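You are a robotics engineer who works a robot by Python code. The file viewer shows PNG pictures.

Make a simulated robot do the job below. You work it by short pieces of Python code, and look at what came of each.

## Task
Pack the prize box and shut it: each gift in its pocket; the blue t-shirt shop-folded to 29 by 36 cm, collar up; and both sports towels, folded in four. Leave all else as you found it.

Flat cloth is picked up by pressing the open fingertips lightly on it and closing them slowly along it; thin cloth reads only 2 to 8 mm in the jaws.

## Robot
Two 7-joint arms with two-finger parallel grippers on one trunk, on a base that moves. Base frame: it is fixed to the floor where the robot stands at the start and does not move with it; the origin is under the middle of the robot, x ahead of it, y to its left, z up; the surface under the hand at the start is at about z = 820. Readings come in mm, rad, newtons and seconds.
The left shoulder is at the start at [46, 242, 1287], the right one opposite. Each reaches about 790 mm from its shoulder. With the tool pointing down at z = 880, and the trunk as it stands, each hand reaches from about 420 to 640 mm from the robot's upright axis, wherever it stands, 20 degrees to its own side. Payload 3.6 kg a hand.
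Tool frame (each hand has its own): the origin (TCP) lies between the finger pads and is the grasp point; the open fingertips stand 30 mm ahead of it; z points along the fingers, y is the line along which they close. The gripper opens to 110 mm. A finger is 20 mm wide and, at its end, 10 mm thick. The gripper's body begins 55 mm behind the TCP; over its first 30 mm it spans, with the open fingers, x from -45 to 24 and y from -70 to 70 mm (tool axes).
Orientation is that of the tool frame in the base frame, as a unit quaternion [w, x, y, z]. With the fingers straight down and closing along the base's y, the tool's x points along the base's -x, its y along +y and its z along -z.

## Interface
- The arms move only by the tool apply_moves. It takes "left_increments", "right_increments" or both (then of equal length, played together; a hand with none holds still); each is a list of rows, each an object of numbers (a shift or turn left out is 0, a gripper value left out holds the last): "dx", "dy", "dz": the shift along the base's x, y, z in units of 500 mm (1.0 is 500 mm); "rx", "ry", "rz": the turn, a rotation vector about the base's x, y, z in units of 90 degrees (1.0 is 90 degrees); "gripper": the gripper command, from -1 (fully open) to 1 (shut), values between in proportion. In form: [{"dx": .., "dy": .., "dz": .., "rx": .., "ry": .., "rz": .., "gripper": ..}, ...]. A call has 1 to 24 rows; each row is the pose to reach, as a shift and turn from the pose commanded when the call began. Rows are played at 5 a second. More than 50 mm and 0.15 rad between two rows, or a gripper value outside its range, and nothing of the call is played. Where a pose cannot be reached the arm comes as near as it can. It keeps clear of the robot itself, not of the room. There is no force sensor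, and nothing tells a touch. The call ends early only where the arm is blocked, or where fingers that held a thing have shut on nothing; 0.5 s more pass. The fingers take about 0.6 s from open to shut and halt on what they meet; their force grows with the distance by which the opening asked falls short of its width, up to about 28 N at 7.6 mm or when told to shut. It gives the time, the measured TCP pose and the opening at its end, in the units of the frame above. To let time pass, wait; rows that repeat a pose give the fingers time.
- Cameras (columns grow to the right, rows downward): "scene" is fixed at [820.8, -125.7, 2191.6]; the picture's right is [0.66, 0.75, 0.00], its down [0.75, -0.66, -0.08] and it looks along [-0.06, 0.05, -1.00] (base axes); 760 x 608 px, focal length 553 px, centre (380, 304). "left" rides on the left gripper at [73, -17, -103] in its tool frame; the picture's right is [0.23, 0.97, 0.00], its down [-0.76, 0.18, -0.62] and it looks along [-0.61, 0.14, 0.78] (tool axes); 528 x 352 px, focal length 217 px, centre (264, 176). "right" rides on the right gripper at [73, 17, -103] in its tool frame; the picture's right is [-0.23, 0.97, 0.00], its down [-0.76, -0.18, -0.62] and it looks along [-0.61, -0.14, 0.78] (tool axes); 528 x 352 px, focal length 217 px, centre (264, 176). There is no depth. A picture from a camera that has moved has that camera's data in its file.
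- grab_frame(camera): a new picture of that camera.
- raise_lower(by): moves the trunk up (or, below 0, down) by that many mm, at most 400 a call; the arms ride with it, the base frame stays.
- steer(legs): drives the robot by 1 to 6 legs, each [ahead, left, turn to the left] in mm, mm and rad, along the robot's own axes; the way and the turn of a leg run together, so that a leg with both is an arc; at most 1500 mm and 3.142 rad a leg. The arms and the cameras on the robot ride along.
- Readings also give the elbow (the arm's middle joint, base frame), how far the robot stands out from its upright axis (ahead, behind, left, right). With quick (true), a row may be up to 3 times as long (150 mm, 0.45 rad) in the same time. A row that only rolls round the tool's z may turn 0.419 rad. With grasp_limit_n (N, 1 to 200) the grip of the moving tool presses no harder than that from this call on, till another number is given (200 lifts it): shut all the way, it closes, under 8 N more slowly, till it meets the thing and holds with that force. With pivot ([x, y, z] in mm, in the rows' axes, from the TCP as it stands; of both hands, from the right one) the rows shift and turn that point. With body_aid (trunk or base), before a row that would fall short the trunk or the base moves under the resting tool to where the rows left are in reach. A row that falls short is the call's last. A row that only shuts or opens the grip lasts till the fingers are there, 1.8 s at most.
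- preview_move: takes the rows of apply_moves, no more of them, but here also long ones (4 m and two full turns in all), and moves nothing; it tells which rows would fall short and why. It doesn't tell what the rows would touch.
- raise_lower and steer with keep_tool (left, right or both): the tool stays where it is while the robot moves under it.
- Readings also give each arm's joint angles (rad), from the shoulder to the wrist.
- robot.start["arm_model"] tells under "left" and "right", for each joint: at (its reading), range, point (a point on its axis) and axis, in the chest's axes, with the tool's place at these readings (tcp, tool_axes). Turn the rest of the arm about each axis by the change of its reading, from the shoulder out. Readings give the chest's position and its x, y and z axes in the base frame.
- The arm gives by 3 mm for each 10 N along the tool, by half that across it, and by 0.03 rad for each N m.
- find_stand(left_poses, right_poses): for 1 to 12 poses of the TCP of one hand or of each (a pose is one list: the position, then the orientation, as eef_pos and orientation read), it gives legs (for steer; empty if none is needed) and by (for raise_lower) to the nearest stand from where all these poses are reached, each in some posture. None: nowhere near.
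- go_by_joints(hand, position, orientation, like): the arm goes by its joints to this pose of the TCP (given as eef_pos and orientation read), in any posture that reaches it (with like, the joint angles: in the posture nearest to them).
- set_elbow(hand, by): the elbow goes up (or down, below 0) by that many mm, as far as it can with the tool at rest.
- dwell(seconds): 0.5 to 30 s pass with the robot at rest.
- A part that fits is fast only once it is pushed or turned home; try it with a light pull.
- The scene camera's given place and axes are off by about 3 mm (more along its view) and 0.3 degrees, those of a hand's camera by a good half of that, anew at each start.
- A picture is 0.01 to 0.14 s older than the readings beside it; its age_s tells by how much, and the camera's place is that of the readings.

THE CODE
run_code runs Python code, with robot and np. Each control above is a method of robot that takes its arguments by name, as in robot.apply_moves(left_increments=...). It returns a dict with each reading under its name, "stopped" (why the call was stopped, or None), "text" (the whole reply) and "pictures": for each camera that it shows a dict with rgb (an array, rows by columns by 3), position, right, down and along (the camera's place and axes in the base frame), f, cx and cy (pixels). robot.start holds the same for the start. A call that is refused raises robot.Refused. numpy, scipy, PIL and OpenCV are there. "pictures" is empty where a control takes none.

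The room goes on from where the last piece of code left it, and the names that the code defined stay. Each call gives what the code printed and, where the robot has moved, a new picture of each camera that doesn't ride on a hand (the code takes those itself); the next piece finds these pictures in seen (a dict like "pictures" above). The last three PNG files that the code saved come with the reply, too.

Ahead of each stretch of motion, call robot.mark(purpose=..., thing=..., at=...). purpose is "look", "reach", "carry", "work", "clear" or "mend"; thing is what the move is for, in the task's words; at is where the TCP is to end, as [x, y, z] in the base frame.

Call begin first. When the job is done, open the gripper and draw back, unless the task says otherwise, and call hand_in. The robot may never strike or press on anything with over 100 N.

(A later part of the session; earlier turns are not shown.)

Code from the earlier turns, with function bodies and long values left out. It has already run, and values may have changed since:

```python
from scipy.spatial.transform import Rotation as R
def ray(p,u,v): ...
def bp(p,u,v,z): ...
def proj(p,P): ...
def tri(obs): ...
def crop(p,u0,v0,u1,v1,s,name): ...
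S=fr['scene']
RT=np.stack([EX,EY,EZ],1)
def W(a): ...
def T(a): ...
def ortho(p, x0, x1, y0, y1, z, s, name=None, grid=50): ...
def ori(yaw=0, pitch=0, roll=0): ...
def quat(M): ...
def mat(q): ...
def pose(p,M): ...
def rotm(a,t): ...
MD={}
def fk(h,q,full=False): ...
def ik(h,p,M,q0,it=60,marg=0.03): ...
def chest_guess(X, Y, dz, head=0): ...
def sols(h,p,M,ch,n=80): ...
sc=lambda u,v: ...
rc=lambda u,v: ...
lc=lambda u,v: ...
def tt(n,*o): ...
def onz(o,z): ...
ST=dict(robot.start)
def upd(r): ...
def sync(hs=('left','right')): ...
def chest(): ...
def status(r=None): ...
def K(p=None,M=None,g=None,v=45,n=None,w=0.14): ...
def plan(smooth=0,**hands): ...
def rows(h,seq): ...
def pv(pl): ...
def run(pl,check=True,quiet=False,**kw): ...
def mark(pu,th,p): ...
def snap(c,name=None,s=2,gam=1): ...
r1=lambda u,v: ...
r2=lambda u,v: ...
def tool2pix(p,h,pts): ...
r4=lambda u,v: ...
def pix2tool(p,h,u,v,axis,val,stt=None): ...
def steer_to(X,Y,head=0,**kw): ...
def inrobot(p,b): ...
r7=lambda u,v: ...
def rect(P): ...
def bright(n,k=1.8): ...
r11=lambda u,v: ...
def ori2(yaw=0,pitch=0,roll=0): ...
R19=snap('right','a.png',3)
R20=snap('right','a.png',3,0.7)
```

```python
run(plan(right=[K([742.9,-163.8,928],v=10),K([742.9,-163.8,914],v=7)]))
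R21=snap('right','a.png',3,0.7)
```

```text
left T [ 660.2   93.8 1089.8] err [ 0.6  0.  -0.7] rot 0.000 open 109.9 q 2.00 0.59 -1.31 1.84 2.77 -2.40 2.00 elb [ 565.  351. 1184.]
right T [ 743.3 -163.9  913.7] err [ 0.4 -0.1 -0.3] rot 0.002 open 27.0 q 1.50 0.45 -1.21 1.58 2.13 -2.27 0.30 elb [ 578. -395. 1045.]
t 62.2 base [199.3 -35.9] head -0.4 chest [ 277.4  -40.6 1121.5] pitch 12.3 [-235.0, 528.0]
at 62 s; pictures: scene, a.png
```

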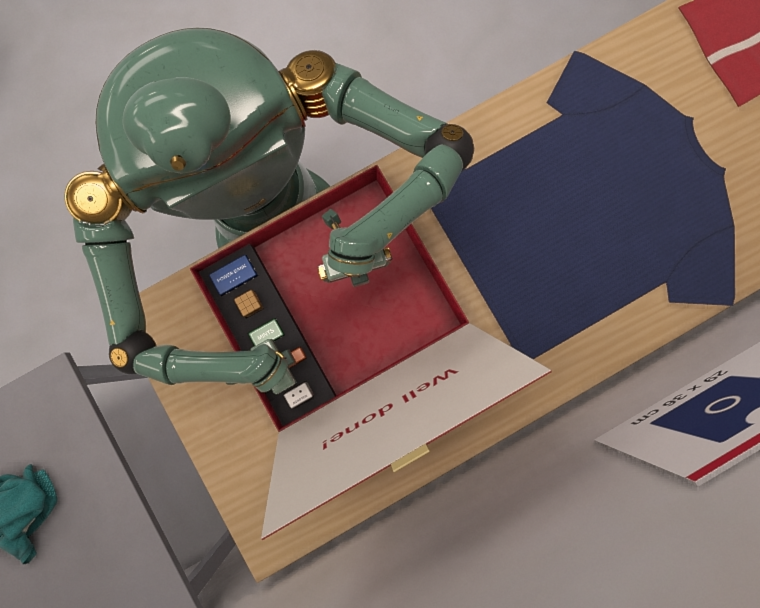

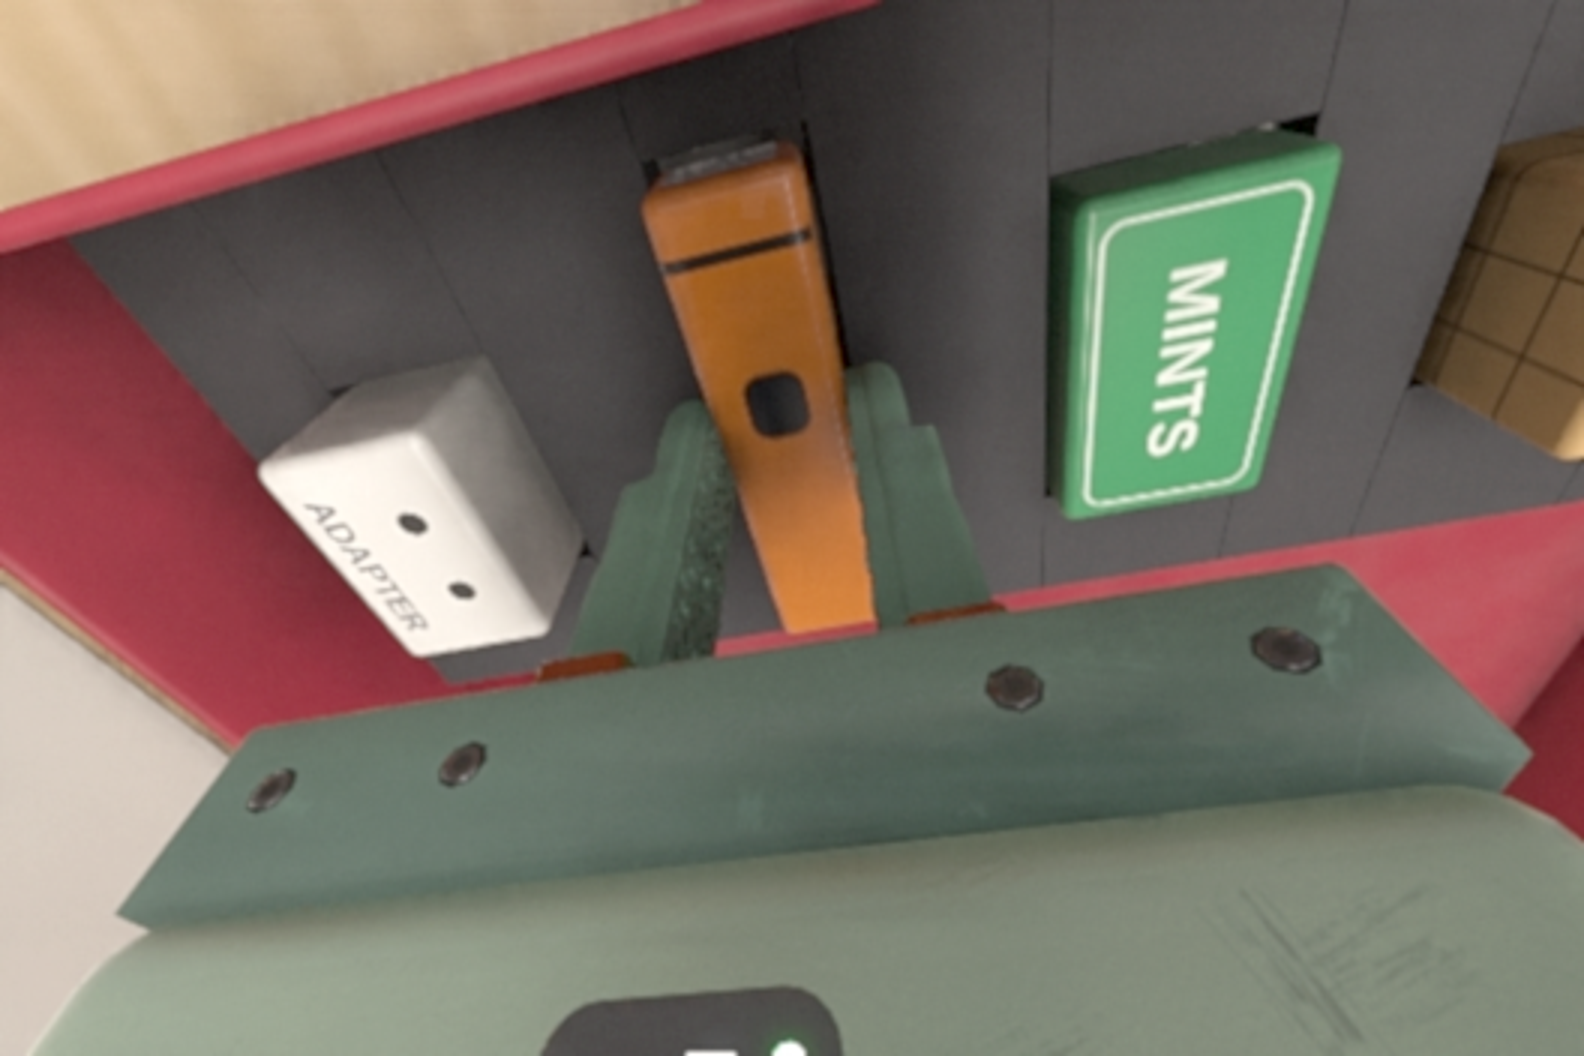

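```python
import time
def chest_at(X,Y,dz,head=0):
    cx=26.5-0.303*dz;pit=np.radians(4.14-0.049*dz)
    Rb=RT@R.from_euler('z',head,degrees=True).as_matrix()
    return W([X,Y,0])+Rb@np.array([cx,0,1288.5+dz]),Rb@R.from_euler('y',pit).as_matrix()
QREF=np.array([1.4,0.8,-1.2,1.6,2.0,-2.0,1.0])
def chest_clear(pts):
    d=(np.array(pts)-[0,0,-70])/np.array([172,190,300.]);n=np.linalg.norm(d,axis=1)
    return ((n-1)*np.linalg.norm(np.array(pts)-[0,0,-70],axis=1)/n).min()
def ikbest(h,p,M,ch,q0=None,sw=None):
    c,Cm=ch;pl=Cm.T@(W(p)-c);Ml=Cm.T@M
    lo=MD[h]['rg'][:,0];hi=MD[h]['rg'][:,1]
    if q0 is None:
        best=None
        for q7 in(-2,0,2):
            q0=QREF.copy();q0[6]=q7;q,ep,er=ik(h,pl,Ml,q0,100)
            sc_=ep+er*200+0.1*abs(q[6])
            if best is None or sc_<best[0]:best=(sc_,q,ep,er)
        return best[1:]
    return ik(h,pl,Ml,q0,100)
def simpath(h,keys,ch,q0=None,verbose=True):
    q=q0;worst=0;out=[]
    seq=[keys[0]]
    for (pa,Ma),(pb,Mb) in zip(keys[:-1],keys[1:]):
        rv=R.from_matrix(Mb@Ma.T).as_rotvec();n=int(max(2,np.linalg.norm(np.subtract(pb,pa))/40,np.linalg.norm(rv)/0.15))
        for j in range(1,n+1): seq.append((np.add(pa,np.subtract(pb,pa)*j/n),R.from_rotvec(rv*j/n).as_matrix()@Ma,j==n))
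    for k,s in enumerate(seq):
        q,ep,er=ikbest(h,s[0],s[1],ch,q);worst=max(worst,ep+er*200)
        pp,MM,pts,axs=fk(h,q,True)
        cl=min(chest_clear([pp+MM@[85,0,-103],pp+MM@[0,70,-60],pp+MM@[0,-70,-60],pp+MM@[0,0,30]]),chest_clear([pts[5],pts[4],(pts[5]+pts[4])/2])-45)
        c,Cm=ch;el=T(c+Cm@pts[3])
        out.append((q,ep,er,cl,el))
        if verbose and (k==0 or s[2]): print(h[0],np.array(s[0]).round(),'ep %.0f er %.2f'%(ep,er),'q',' '.join('%.2f'%x for x in q),'elb',el.round(),'chest %.0f'%cl)
    return worst,min(o[3] for o in out),out
for X0,Y0,db in [(130,540,150),(120,560,130)]:
    print(X0,Y0,db)
    ch=chest_at(X0,Y0,-167);ch2=chest_at(X0-db,Y0,-167)
    w,c,o=simpath('left',[([448,856,950],ori2(-12)),([448,856,856],ori2(-12)),([448-190+db,856,870],ori2(-12,-10))],ch)
    simpath('left',[([258,856,870],ori2(-12,-10)),([455,856,1040],ori2(-6,0)),([650,856,865],ori2(0,0))],ch2,o[-1][0])
    w,c,o=simpath('right',[([545,370,950],ori2(0,20)),([545,370,856],ori2(0,20)),([545-190+db,370,870],ori2(0,20))],ch)
    simpath('right',[([355,370,870],ori2(0,20)),([455,370,950],ori2(0,0)),([555,370,865],ori2(0,-20))],ch2,o[-1][0])
```

```text
130 540 150
l [448 856 950] ep 11 er 0.02 q 1.65 1.47 -1.33 2.48 2.35 -2.03 1.49 elb [ 287. 1089. 1117.] chest 179
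l [448. 856. 856.] ep 4 er 0.01 q 1.43 1.46 -1.52 2.48 1.83 -1.70 1.35 elb [ 287. 1089. 1096.] chest 183
l [408. 856. 870.] ep 13 er 0.03 q 1.50 1.44 -1.56 2.48 2.10 -1.89 1.44 elb [ 292. 1088. 1099.] chest 176
l [258 856 870] ep 13 er 0.03 q 1.52 1.44 -1.58 2.48 2.10 -1.89 1.44 elb [ 142. 1088. 1099.] chest 176
l [ 455.  856. 1040.] ep 0 er 0.00 q 1.95 1.07 -1.42 1.88 2.59 -2.32 1.58 elb [ 248. 1042. 1151.] chest 283
l [650. 856. 865.] ep 0 er 0.00 q 1.56 0.46 -1.23 0.72 1.88 -1.92 0.85 elb [ 363.  895. 1063.] chest 326
r [545 370 950] ep 0 er 0.00 q 1.71 0.85 -1.45 2.43 1.92 -2.03 2.23 elb [ 453.   83. 1104.] chest 111
r [545. 370. 856.] ep 0 er 0.00 q 1.42 0.85 -1.51 2.39 1.52 -1.92 2.14 elb [ 439.   83. 1037.] chest 113
r [505. 370. 870.] ep 11 er 0.02 q 1.44 0.84 -1.52 2.48 1.60 -2.02 2.28 elb [ 443.   86. 1040.] chest 86
r [355 370 870] ep 11 er 0.02 q 1.41 0.84 -1.50 2.48 1.61 -2.04 2.28 elb [ 291.   86. 1036.] chest 86
r [455. 370. 950.] ep 0 er 0.00 q 1.71 0.73 -1.40 1.95 2.28 -2.10 1.93 elb [ 328.  112. 1103.] chest 192
r [555. 370. 865.] ep 0 er 0.00 q 1.59 0.35 -1.43 1.01 2.41 -2.27 1.49 elb [ 374.  218. 1062.] chest 287
120 560 130
l [448 856 950] ep 8 er 0.02 q 1.68 1.37 -1.35 2.48 2.35 -2.04 1.58 elb [ 305. 1102. 1114.] chest 170
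l [448. 856. 856.] ep 1 er 0.00 q 1.40 1.37 -1.48 2.48 1.84 -1.76 1.46 elb [ 302. 1102. 1086.] chest 172
l [388. 856. 870.] ep 23 er 0.05 q 1.47 1.37 -1.54 2.48 2.12 -1.91 1.53 elb [ 303. 1102. 1090.] chest 166
l [258 856 870] ep 23 er 0.05 q 1.49 1.37 -1.56 2.48 2.11 -1.91 1.52 elb [ 173. 1102. 1091.] chest 166
l [ 455.  856. 1040.] ep 0 er 0.00 q 1.95 1.05 -1.41 1.93 2.61 -2.31 1.66 elb [ 263. 1058. 1152.] chest 262
l [650. 856. 865.] ep 0 er 0.00 q 1.54 0.49 -1.22 0.86 1.89 -1.95 0.97 elb [ 368.  923. 1056.] chest 322
r [545 370 950] ep 0 er 0.00 q 1.68 0.92 -1.41 2.41 1.90 -2.00 2.12 elb [ 427.   87. 1099.] chest 130
r [545. 370. 856.] ep 0 er 0.00 q 1.39 0.92 -1.47 2.37 1.50 -1.87 2.03 elb [ 413.   88. 1038.] chest 131
r [485. 370. 870.] ep 23 er 0.04 q 1.37 0.91 -1.46 2.48 1.60 -2.01 2.20 elb [ 414.   90. 1034.] chest 99
r [355 370 870] ep 23 er 0.04 q 1.32 0.90 -1.41 2.48 1.61 -2.05 2.20 elb [ 281.   91. 1026.] chest 99
r [455. 370. 950.] ep 0 er 0.00 q 1.66 0.79 -1.34 2.00 2.30 -2.16 1.95 elb [ 324.  116. 1094.] chest 192
r [555. 370. 865.] ep 0 er 0.00 q 1.55 0.43 -1.38 1.11 2.41 -2.31 1.54 elb [ 375.  216. 1055.] chest 292
at 62 s; pictures: none, as the robot has not moved
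```

```python
mark('clear','torch',[760,-200,1020])
run(plan(right=[K(g=42)]),quiet=True)
pl=plan(smooth=1,right=[K([743,-164,975],v=35),K([755,-200,1020],ori2(50,8),50),K([770,-225,1020],ori2(0,18),50)],
        left=[K([668,120,1085],ori2(5,3),100),K([700,190,1070],ori2(18,12),75),K([730,240,1050],ori2(30,20),50)])
run(pl,quiet=True)
mark('reach','blue t-shirt',[430,830,856])
r=steer_to(-110,560)
S3=snap('scene');L2=snap('left','a.png',3);R22=snap('right','b.png',3)
ortho(S3,380,1220,-300,1200,824,1.1,'c.png')
```

```text
left T [ 425.4  834.  1049.9] err [0. 0. 0.] rot 0.000 open 50.0 q 1.97 0.93 -1.44 1.92 2.20 -2.21 2.26 elb [ 199. 1026. 1160.]
right T [ 466.2  369.1 1020.1] err [0. 0. 0.] rot 0.000 open 49.1 q 1.84 0.68 -1.38 1.76 2.04 -2.00 1.70 elb [ 249.  135. 1138.]
t 71.6 base [-105.6  551. ] head -0.2 chest [ -27.4  552.5 1122. ] pitch 12.2 [-235.0, 528.0]
at 72 s; pictures: scene, a.png, b.png, c.png
```

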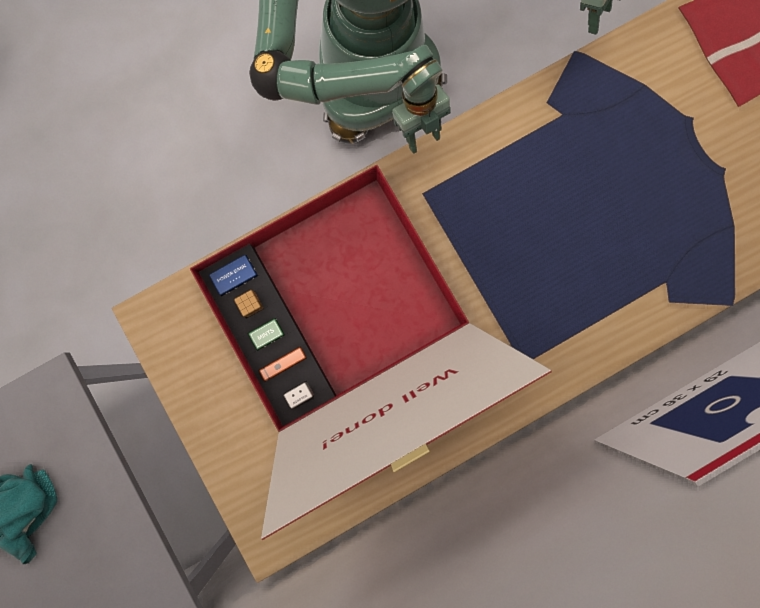

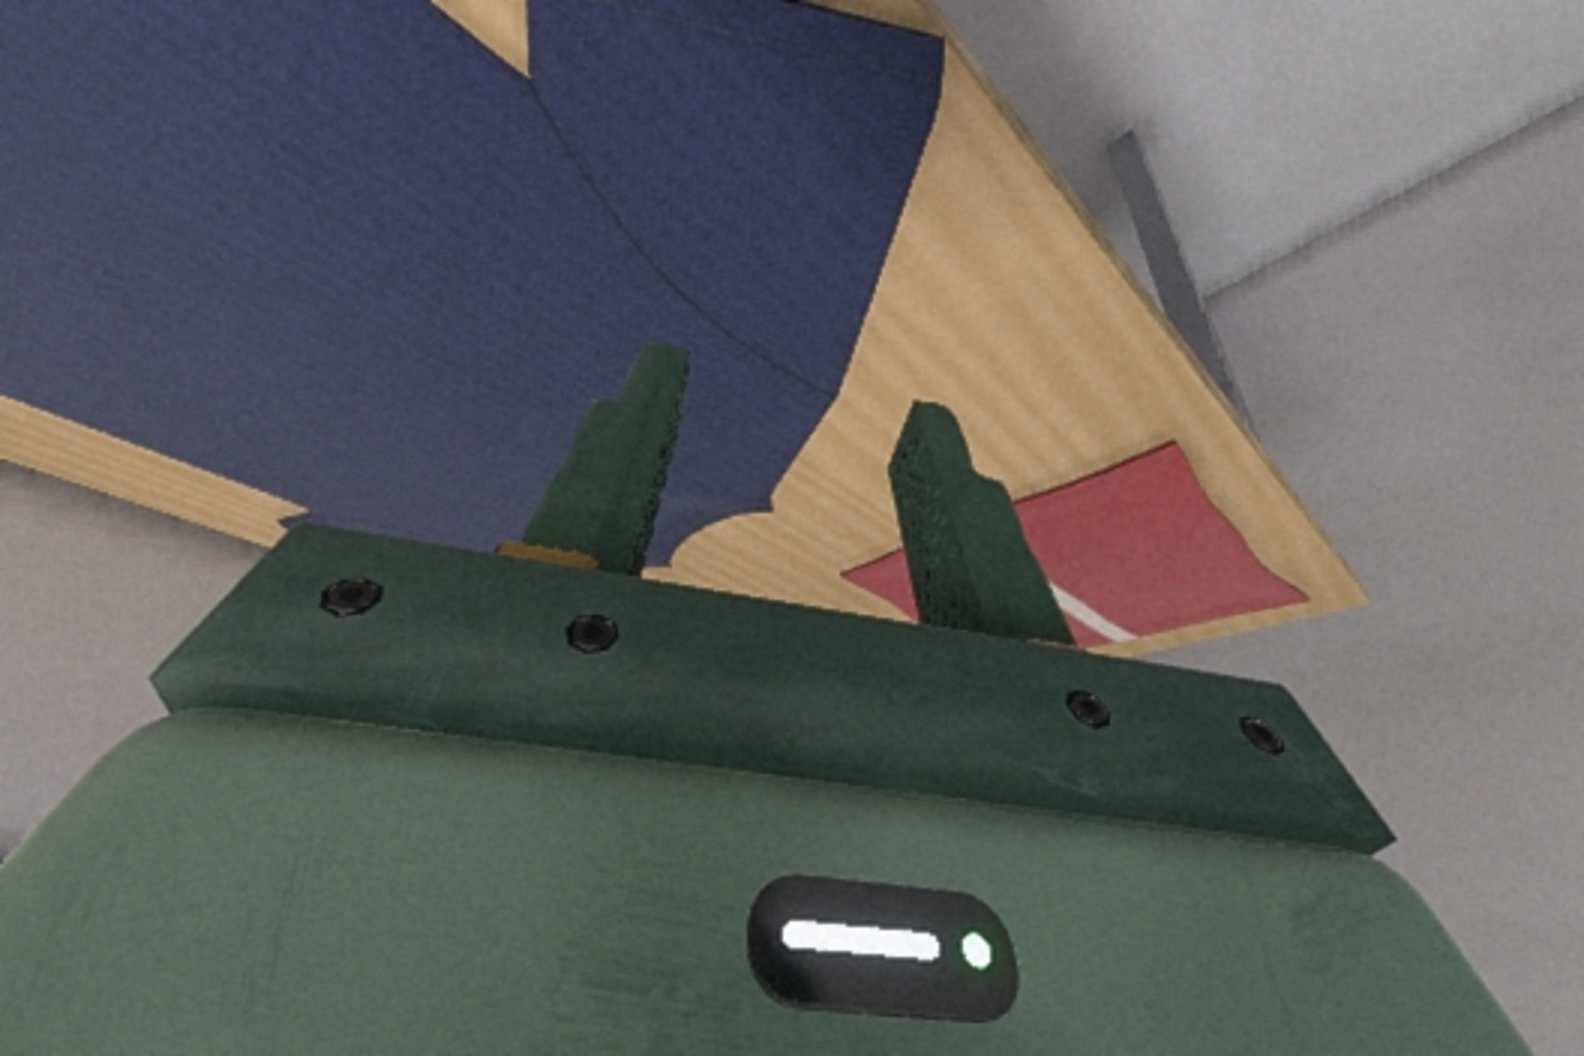

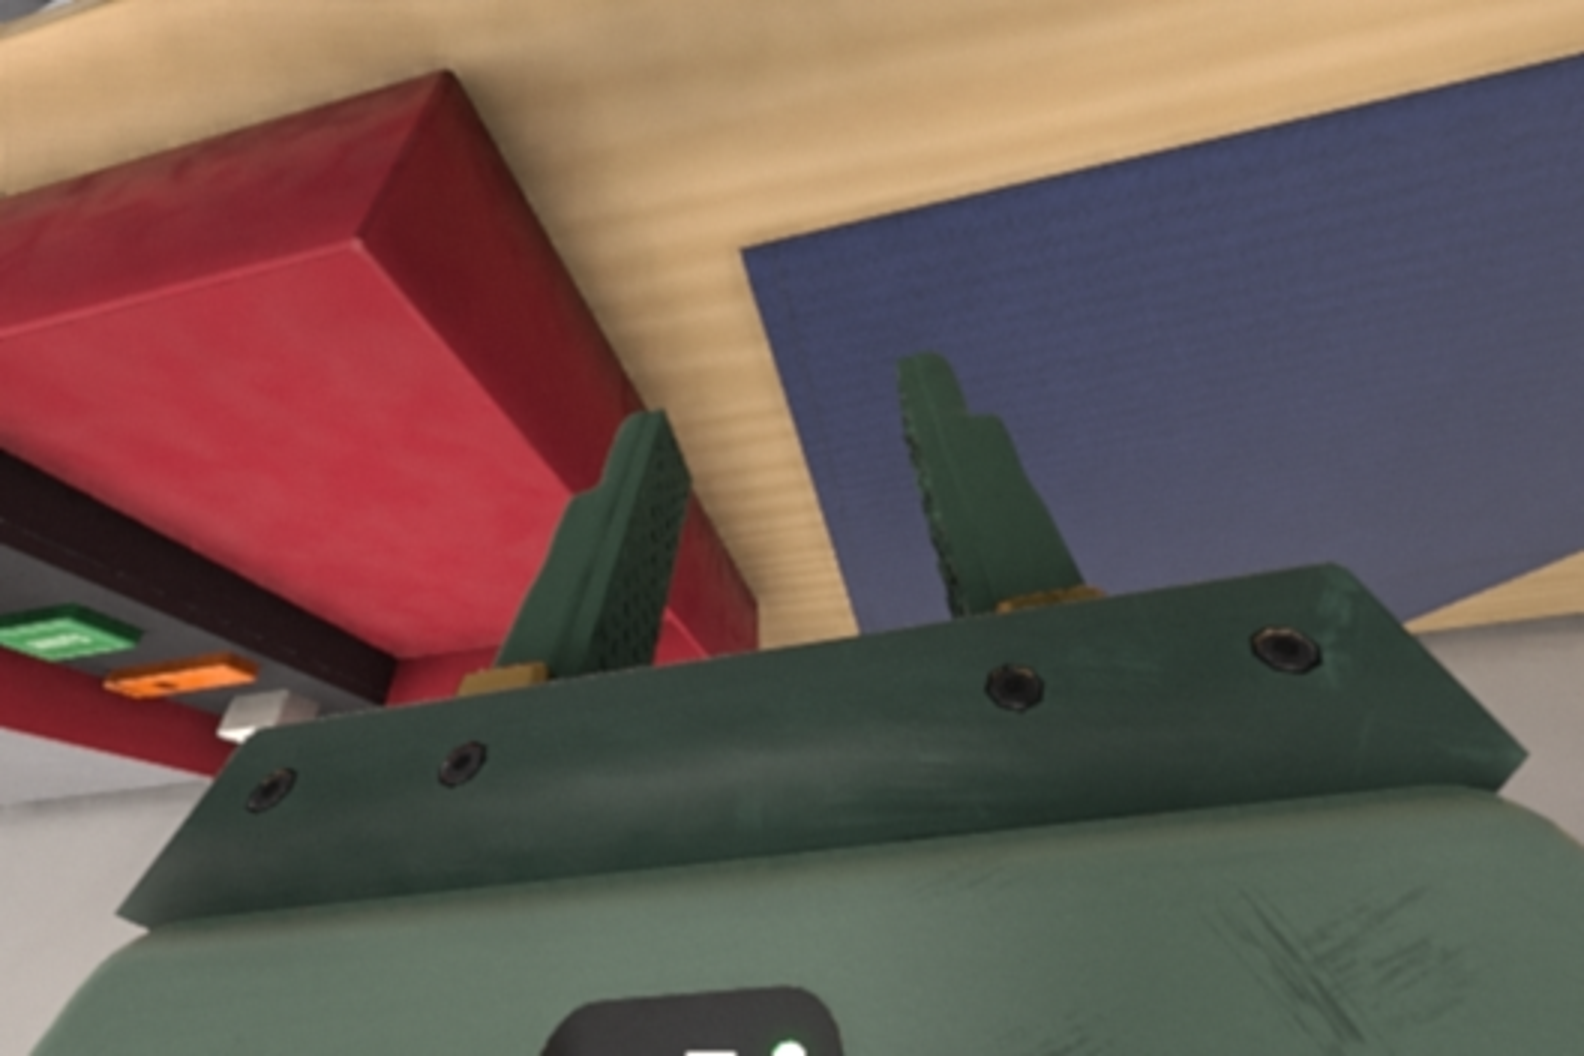

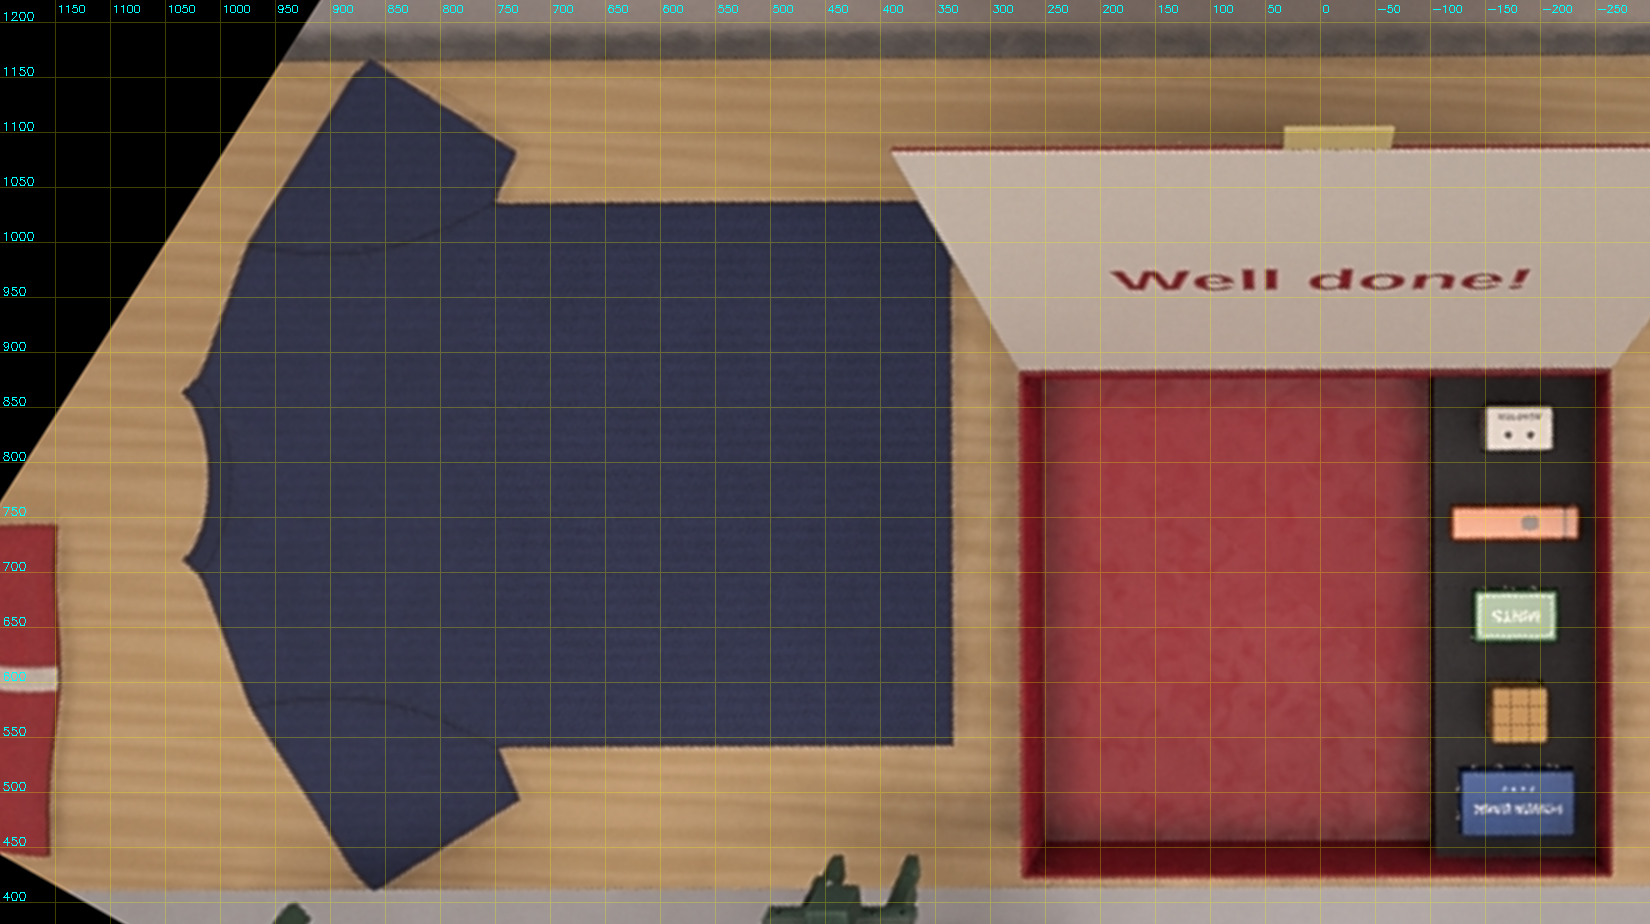

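```python
l2=lambda u,v:(L2,u/3,v/3);r22=lambda u,v:(R22,u/3,v/3);s2=lambda u,v:(S,u/2,v/2)
tt('hem',s2(846,387),r22(742,250));tt('tip',s2(1150,102),l2(945,38));tt('pit',s2(1124,232),l2(530,77));tt('sh',s2(1288,168),l2(838,395));tt('col',s2(1386,236),l2(773,511));tt('tw',s2(1358,15),l2(1177,440));tt('tw',s2(1478,212),l2(840,574))
for z in (822,826,830):
    print(z,'hem',onz(r22(742,250),z),onz(r22(860,635),z),onz(r22(1584,55),z),'box',onz(r22(447,68),z),onz(r22(758,606),z))
    print(z,'tip',onz(l2(945,38),z),onz(l2(800,2),z),'pit',onz(l2(530,77),z),'sh',onz(l2(838,395),z),'col',onz(l2(773,511),z),'tw',onz(l2(1177,440),z),onz(l2(840,574),z),onz(l2(1310,598),z),'tab',onz(l2(1368,602),z),onz(l2(935,0),z))
```

```text
hem [542.4 340.1 814.4] [array([ 1. , -0.1]), array([-1.8, -0.3])]
tip [406.8 874.2 807.9] [array([ 1. , -0.3]), array([-0.4, -2.4])]
pit [541.1 754.5 810.1] [array([ 1.3, -0.1]), array([-1.2, -2.9])]
sh [571.9 978.8 821.7] [array([ 2. , -1.5]), array([-1.6, -2.3])]
col [ 709.6 1041.7  820.4] [array([ 2. , -1.6]), array([-1.4, -1.7])]
tw [ 438.6 1164.3  821.6] [array([ 1., -2.]), array([-2.2, -1.3])]
tw [ 740.6 1156.2  823.8] [array([ 1.3, -1.3]), array([-0.9, -1. ])]
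822 hem [538.7 343.5 822. ] [986.9 339.1 822. ] [544.6 685.8 822. ] box [442.6 262.  822. ] [887.2 257.6 822. ]
822 tip [405.1 871.7 822. ] [436.1 822.9 822. ] pit [535.9 757.5 822. ] sh [573.8 985.3 822. ] col [ 710.9 1047.7  822. ] tw [ 436.9 1170.4  822. ] [ 745.  1164.3  822. ] [ 439.5 1472.2  822. ] tab [ 404.5 1510.4  822. ] [400.4 859.1 822. ]
826 hem [536.2 344.1 826. ] [977.8 339.8 826. ] [541.9 681.4 826. ] box [441.5 263.8 826. ] [879.6 259.4 826. ]
826 tip [404.3 870.3 826. ] [434.9 822.1 826. ] pit [533.4 757.6 826. ] sh [570.7 982.4 826. ] col [ 706. 1044.  826.] tw [ 435.7 1165.1  826. ] [ 739.7 1159.1  826. ] [ 438.2 1462.9  826. ] tab [ 403.7 1500.5  826. ] [399.6 857.9 826. ]
830 hem [533.7 344.8 830. ] [968.7 340.5 830. ] [539.3 677.  830. ] box [440.4 265.6 830. ] [872.  261.3 830. ]
830 tip [403.5 869.  830. ] [433.7 821.4 830. ] pit [530.8 757.8 830. ] sh [567.7 979.5 830. ] col [ 701.2 1040.3  830. ] tw [ 434.4 1159.7  830. ] [ 734.4 1153.8  830. ] [ 437.  1453.5  830. ] tab [ 402.9 1490.6  830. ] [398.9 856.7 830. ]
at 72 s; pictures: none, as the robot has not moved
```

```python
def low(M,op=0):
    # lowest fingertip edge, relative to TCP (table frame)
    sx=10*np.clip(-M[2,0]/0.1,-1,1)
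    return T(M@np.array([sx,0,30.]))
def KC(c,M,g=None,**kw): return K(np.array(c,float)-low(M),M,g,**kw)
def contact(h): return T(ST[h+'_eef_pos'])+low(mat(ST[h+'_orientation']))
ML=ori2(32.4,20);MR=ori2(0,20)
CL=np.array([435.5,840.5]);CR=np.array([548,381.])
pl=plan(smooth=1,left=[KC([*CL,880],ML,50),KC([*CL,842],ML,50,v=20)],right=[KC([*CR,880],MR,50),KC([*CR,842],MR,50,v=20)])
run(pl)
L3=snap('left','a.png',3);R23=snap('right','b.png',3)
```

```text
left T [434.2 840.2 873.8] err [-0.5  0.2  0.2] rot 0.004 open 50.0 q 1.54 0.94 -1.47 1.92 1.63 -1.84 2.14 elb [ 195. 1028. 1070.]
right T [547.3 380.4 873.6] err [ 0.1 -0.6 -0. ] rot 0.004 open 49.1 q 1.52 0.50 -1.36 1.38 1.56 -1.64 1.36 elb [ 269.  184. 1050.]
t 74.0 base [-105.5  550.8] head -0.2 chest [ -27.1  552.1 1122. ] pitch 12.3 [-235.0, 528.0]
at 74 s; pictures: scene, a.png, b.png
```

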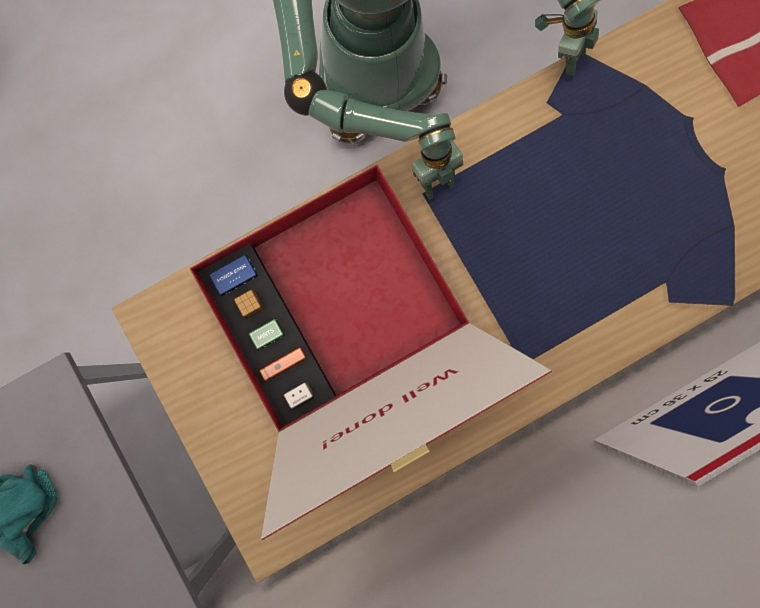

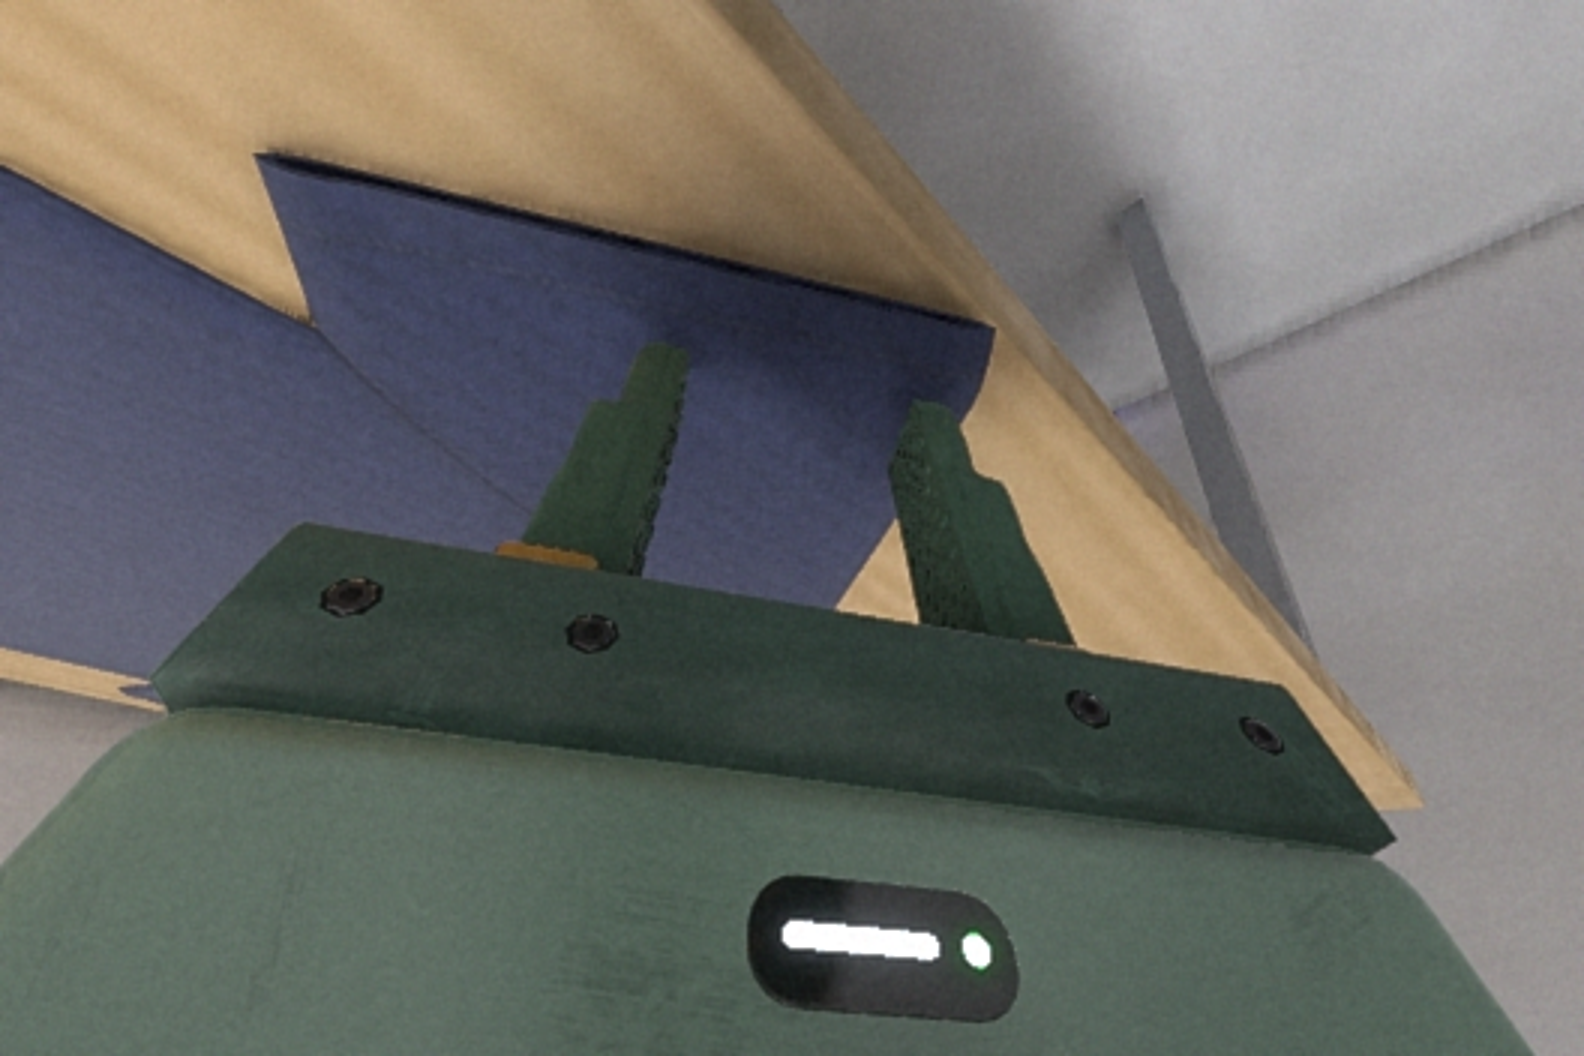

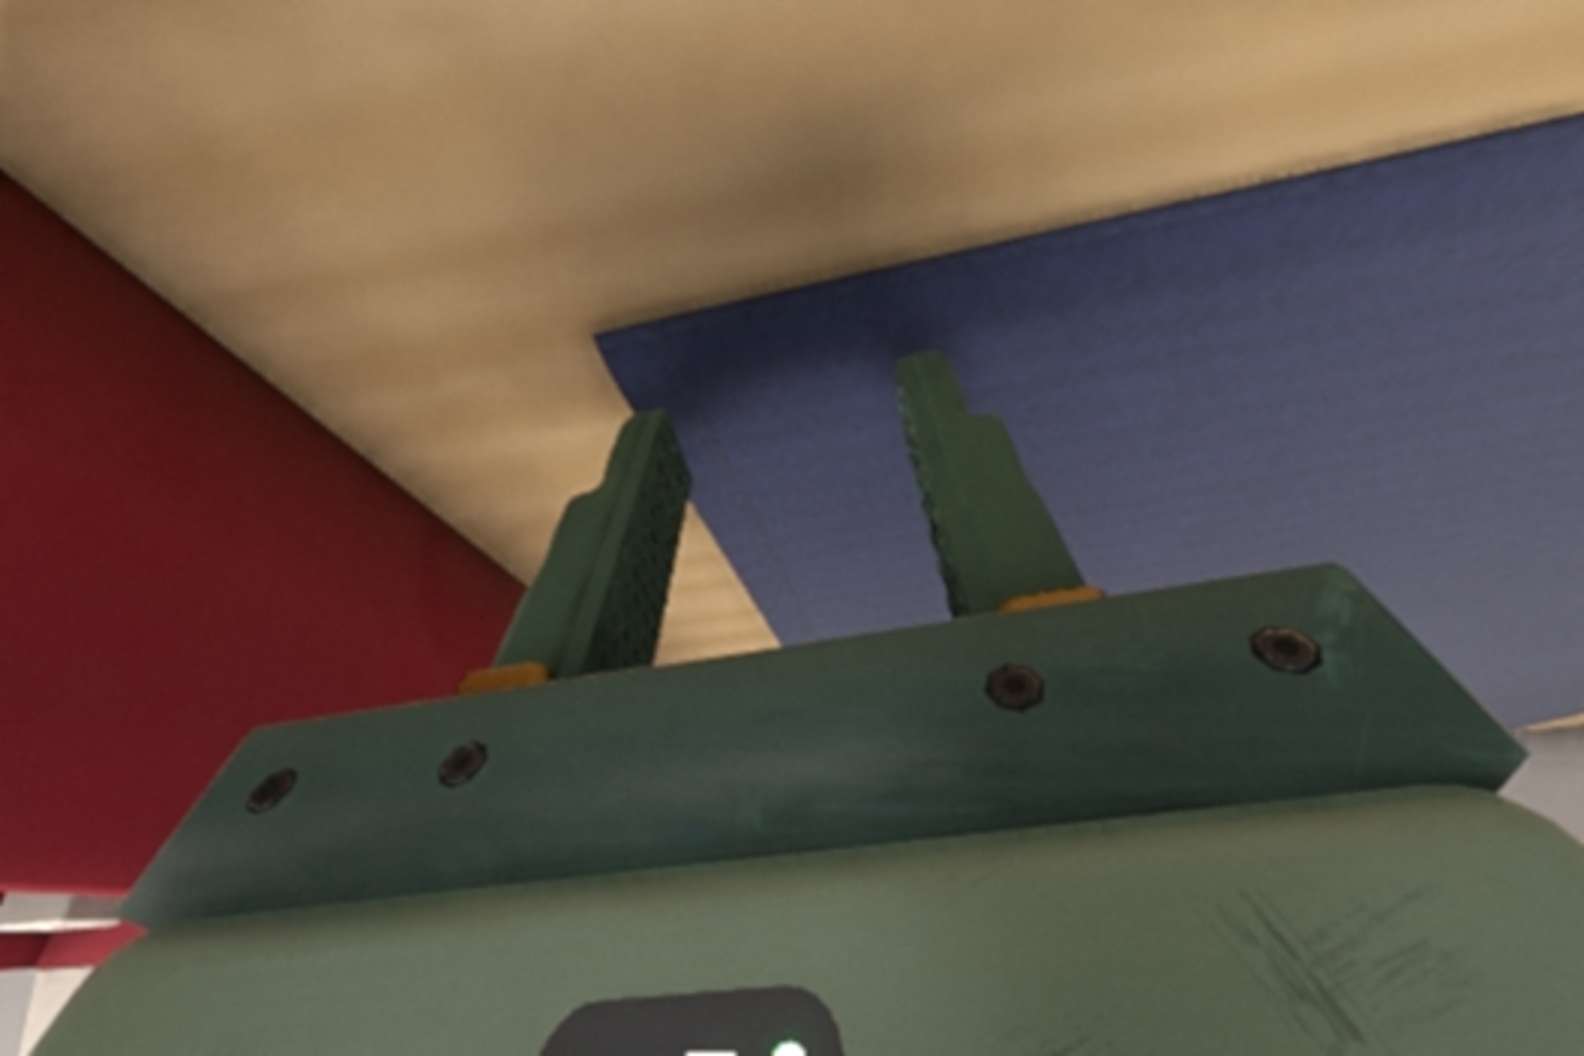

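```python
l3=lambda u,v:(L3,u/3,v/3);r23=lambda u,v:(R23,u/3,v/3)
tt('hem',r23(594,336),r22(742,250));tt('tip',l3(996,327),l2(945,38));tt('pit',l3(313,326),l2(530,77))
for z in (822,825,828): print(z,onz(r23(594,336),z),onz(r23(1584,115),z),'|',onz(l3(996,327),z),onz(l3(255,155),z))
print(contact('left'),contact('right'))
for a in [(688,350),(650,345),(915,402),(945,405),(889,468)]: print(pix2tool(L3,'left',a[0]/3,a[1]/3,0,10),pix2tool(L3,'left',a[0]/3,a[1]/3,2,30))
```

```text
hem [527.8 346.1 838.9] [array([0.2, 0.3]), array([-0.1, -0.2])]
tip [404.7 871.7 822.3] [array([-0.6,  0.2]), array([ 0.3, -0.2])]
pit [535.6 756.8 822.4] [array([0.9, 0.6]), array([-0.5, -0.5])]
822 [540.8 337.9 822. ] [544.8 545.8 822. ] | [404.5 872.1 822. ] [492.2 736.4 822. ]
825 [538.4 339.3 825. ] [542.4 542.2 825. ] | [403.3 869.7 825. ] [488.9 737.2 825. ]
828 [536.1 340.8 828. ] [539.9 538.6 828. ] | [402.2 867.3 828. ] [485.7 738.  828. ]
[434.9 840.6 842.2] [548.2 380.5 842. ]
[ 10.  -26.3  30.4] [ 10.2 -26.2  30. ]
[ 10.  -34.2  28.8] [  9.4 -34.4  30. ]
[10.  25.6 29. ] [ 9.5 25.9 30. ]
[10.  33.2 30.8] [10.4 32.9 30. ]
[10.  15.7 -1.6] [-9.  25.9 30. ]
at 74 s; pictures: none, as the robot has not moved
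```

```python
CR=np.array([549,379.])
run(plan(left=[KC([*CL,821],ML,v=8)],right=[KC([*CR,821],MR,v=8)]))
print(contact('left'),contact('right'))
```

```text
left T [433.9 840.2 855.3] err [-0.9  0.1  2.7] rot 0.003 open 50.0 q 1.49 0.93 -1.47 1.90 1.57 -1.80 2.13 elb [ 195. 1026. 1061.]
right T [548.  379.3 858.4] err [-0.1  0.3  5.8] rot 0.011 open 49.1 q 1.49 0.50 -1.36 1.36 1.51 -1.60 1.34 elb [ 267.  185. 1041.]
t 75.0 base [-105.6  550.8] head -0.2 chest [ -28.4  552.2 1122.5] pitch 12.2 [-235.0, 528.0]
[434.6 840.5 823.7] [549.2 379.5 826.8]
at 75 s; pictures: scene
```

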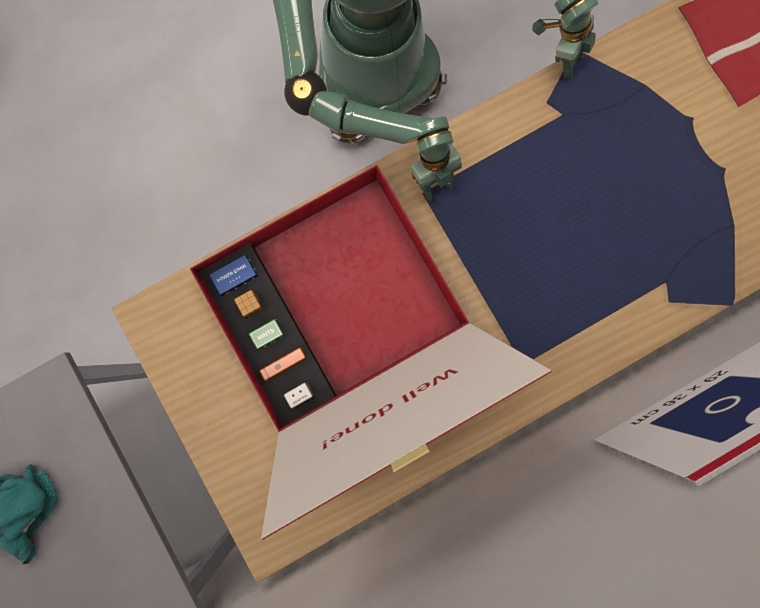

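```python
mark('work','blue t-shirt',[650,840,860])
run(plan(left=[KC([*CL,821],ML,44,n=1),KC([*CL,821],ML,0,n=7),K(n=1)],right=[KC([549,381.5,823.5],MR,44,n=1),KC([549,397,823.5],MR,0,n=7),K(n=1)]))
print(contact('left'),contact('right'))
L4=snap('left','a.png',3,0.7);R24=snap('right','b.png',3,0.7)
```

```text
left T [433.7 839.3 855.4] err [-1.  -0.7  2.8] rot 0.009 open 6.2 q 1.49 0.94 -1.47 1.91 1.57 -1.80 2.13 elb [ 195. 1027. 1061.]
right T [548.3 396.2 858.4] err [ 0.1 -0.8  3.3] rot 0.005 open 3.5 q 1.50 0.46 -1.37 1.34 1.51 -1.62 1.37 elb [ 272.  197. 1041.]
t 77.0 base [-105.5  550.8] head -0.2 chest [ -28.   552.  1122.2] pitch 12.2 [-235.0, 528.0]
[434.7 839.8 823.8] [549.3 396.3 826.8]
at 77 s; pictures: scene, a.png, b.png
```

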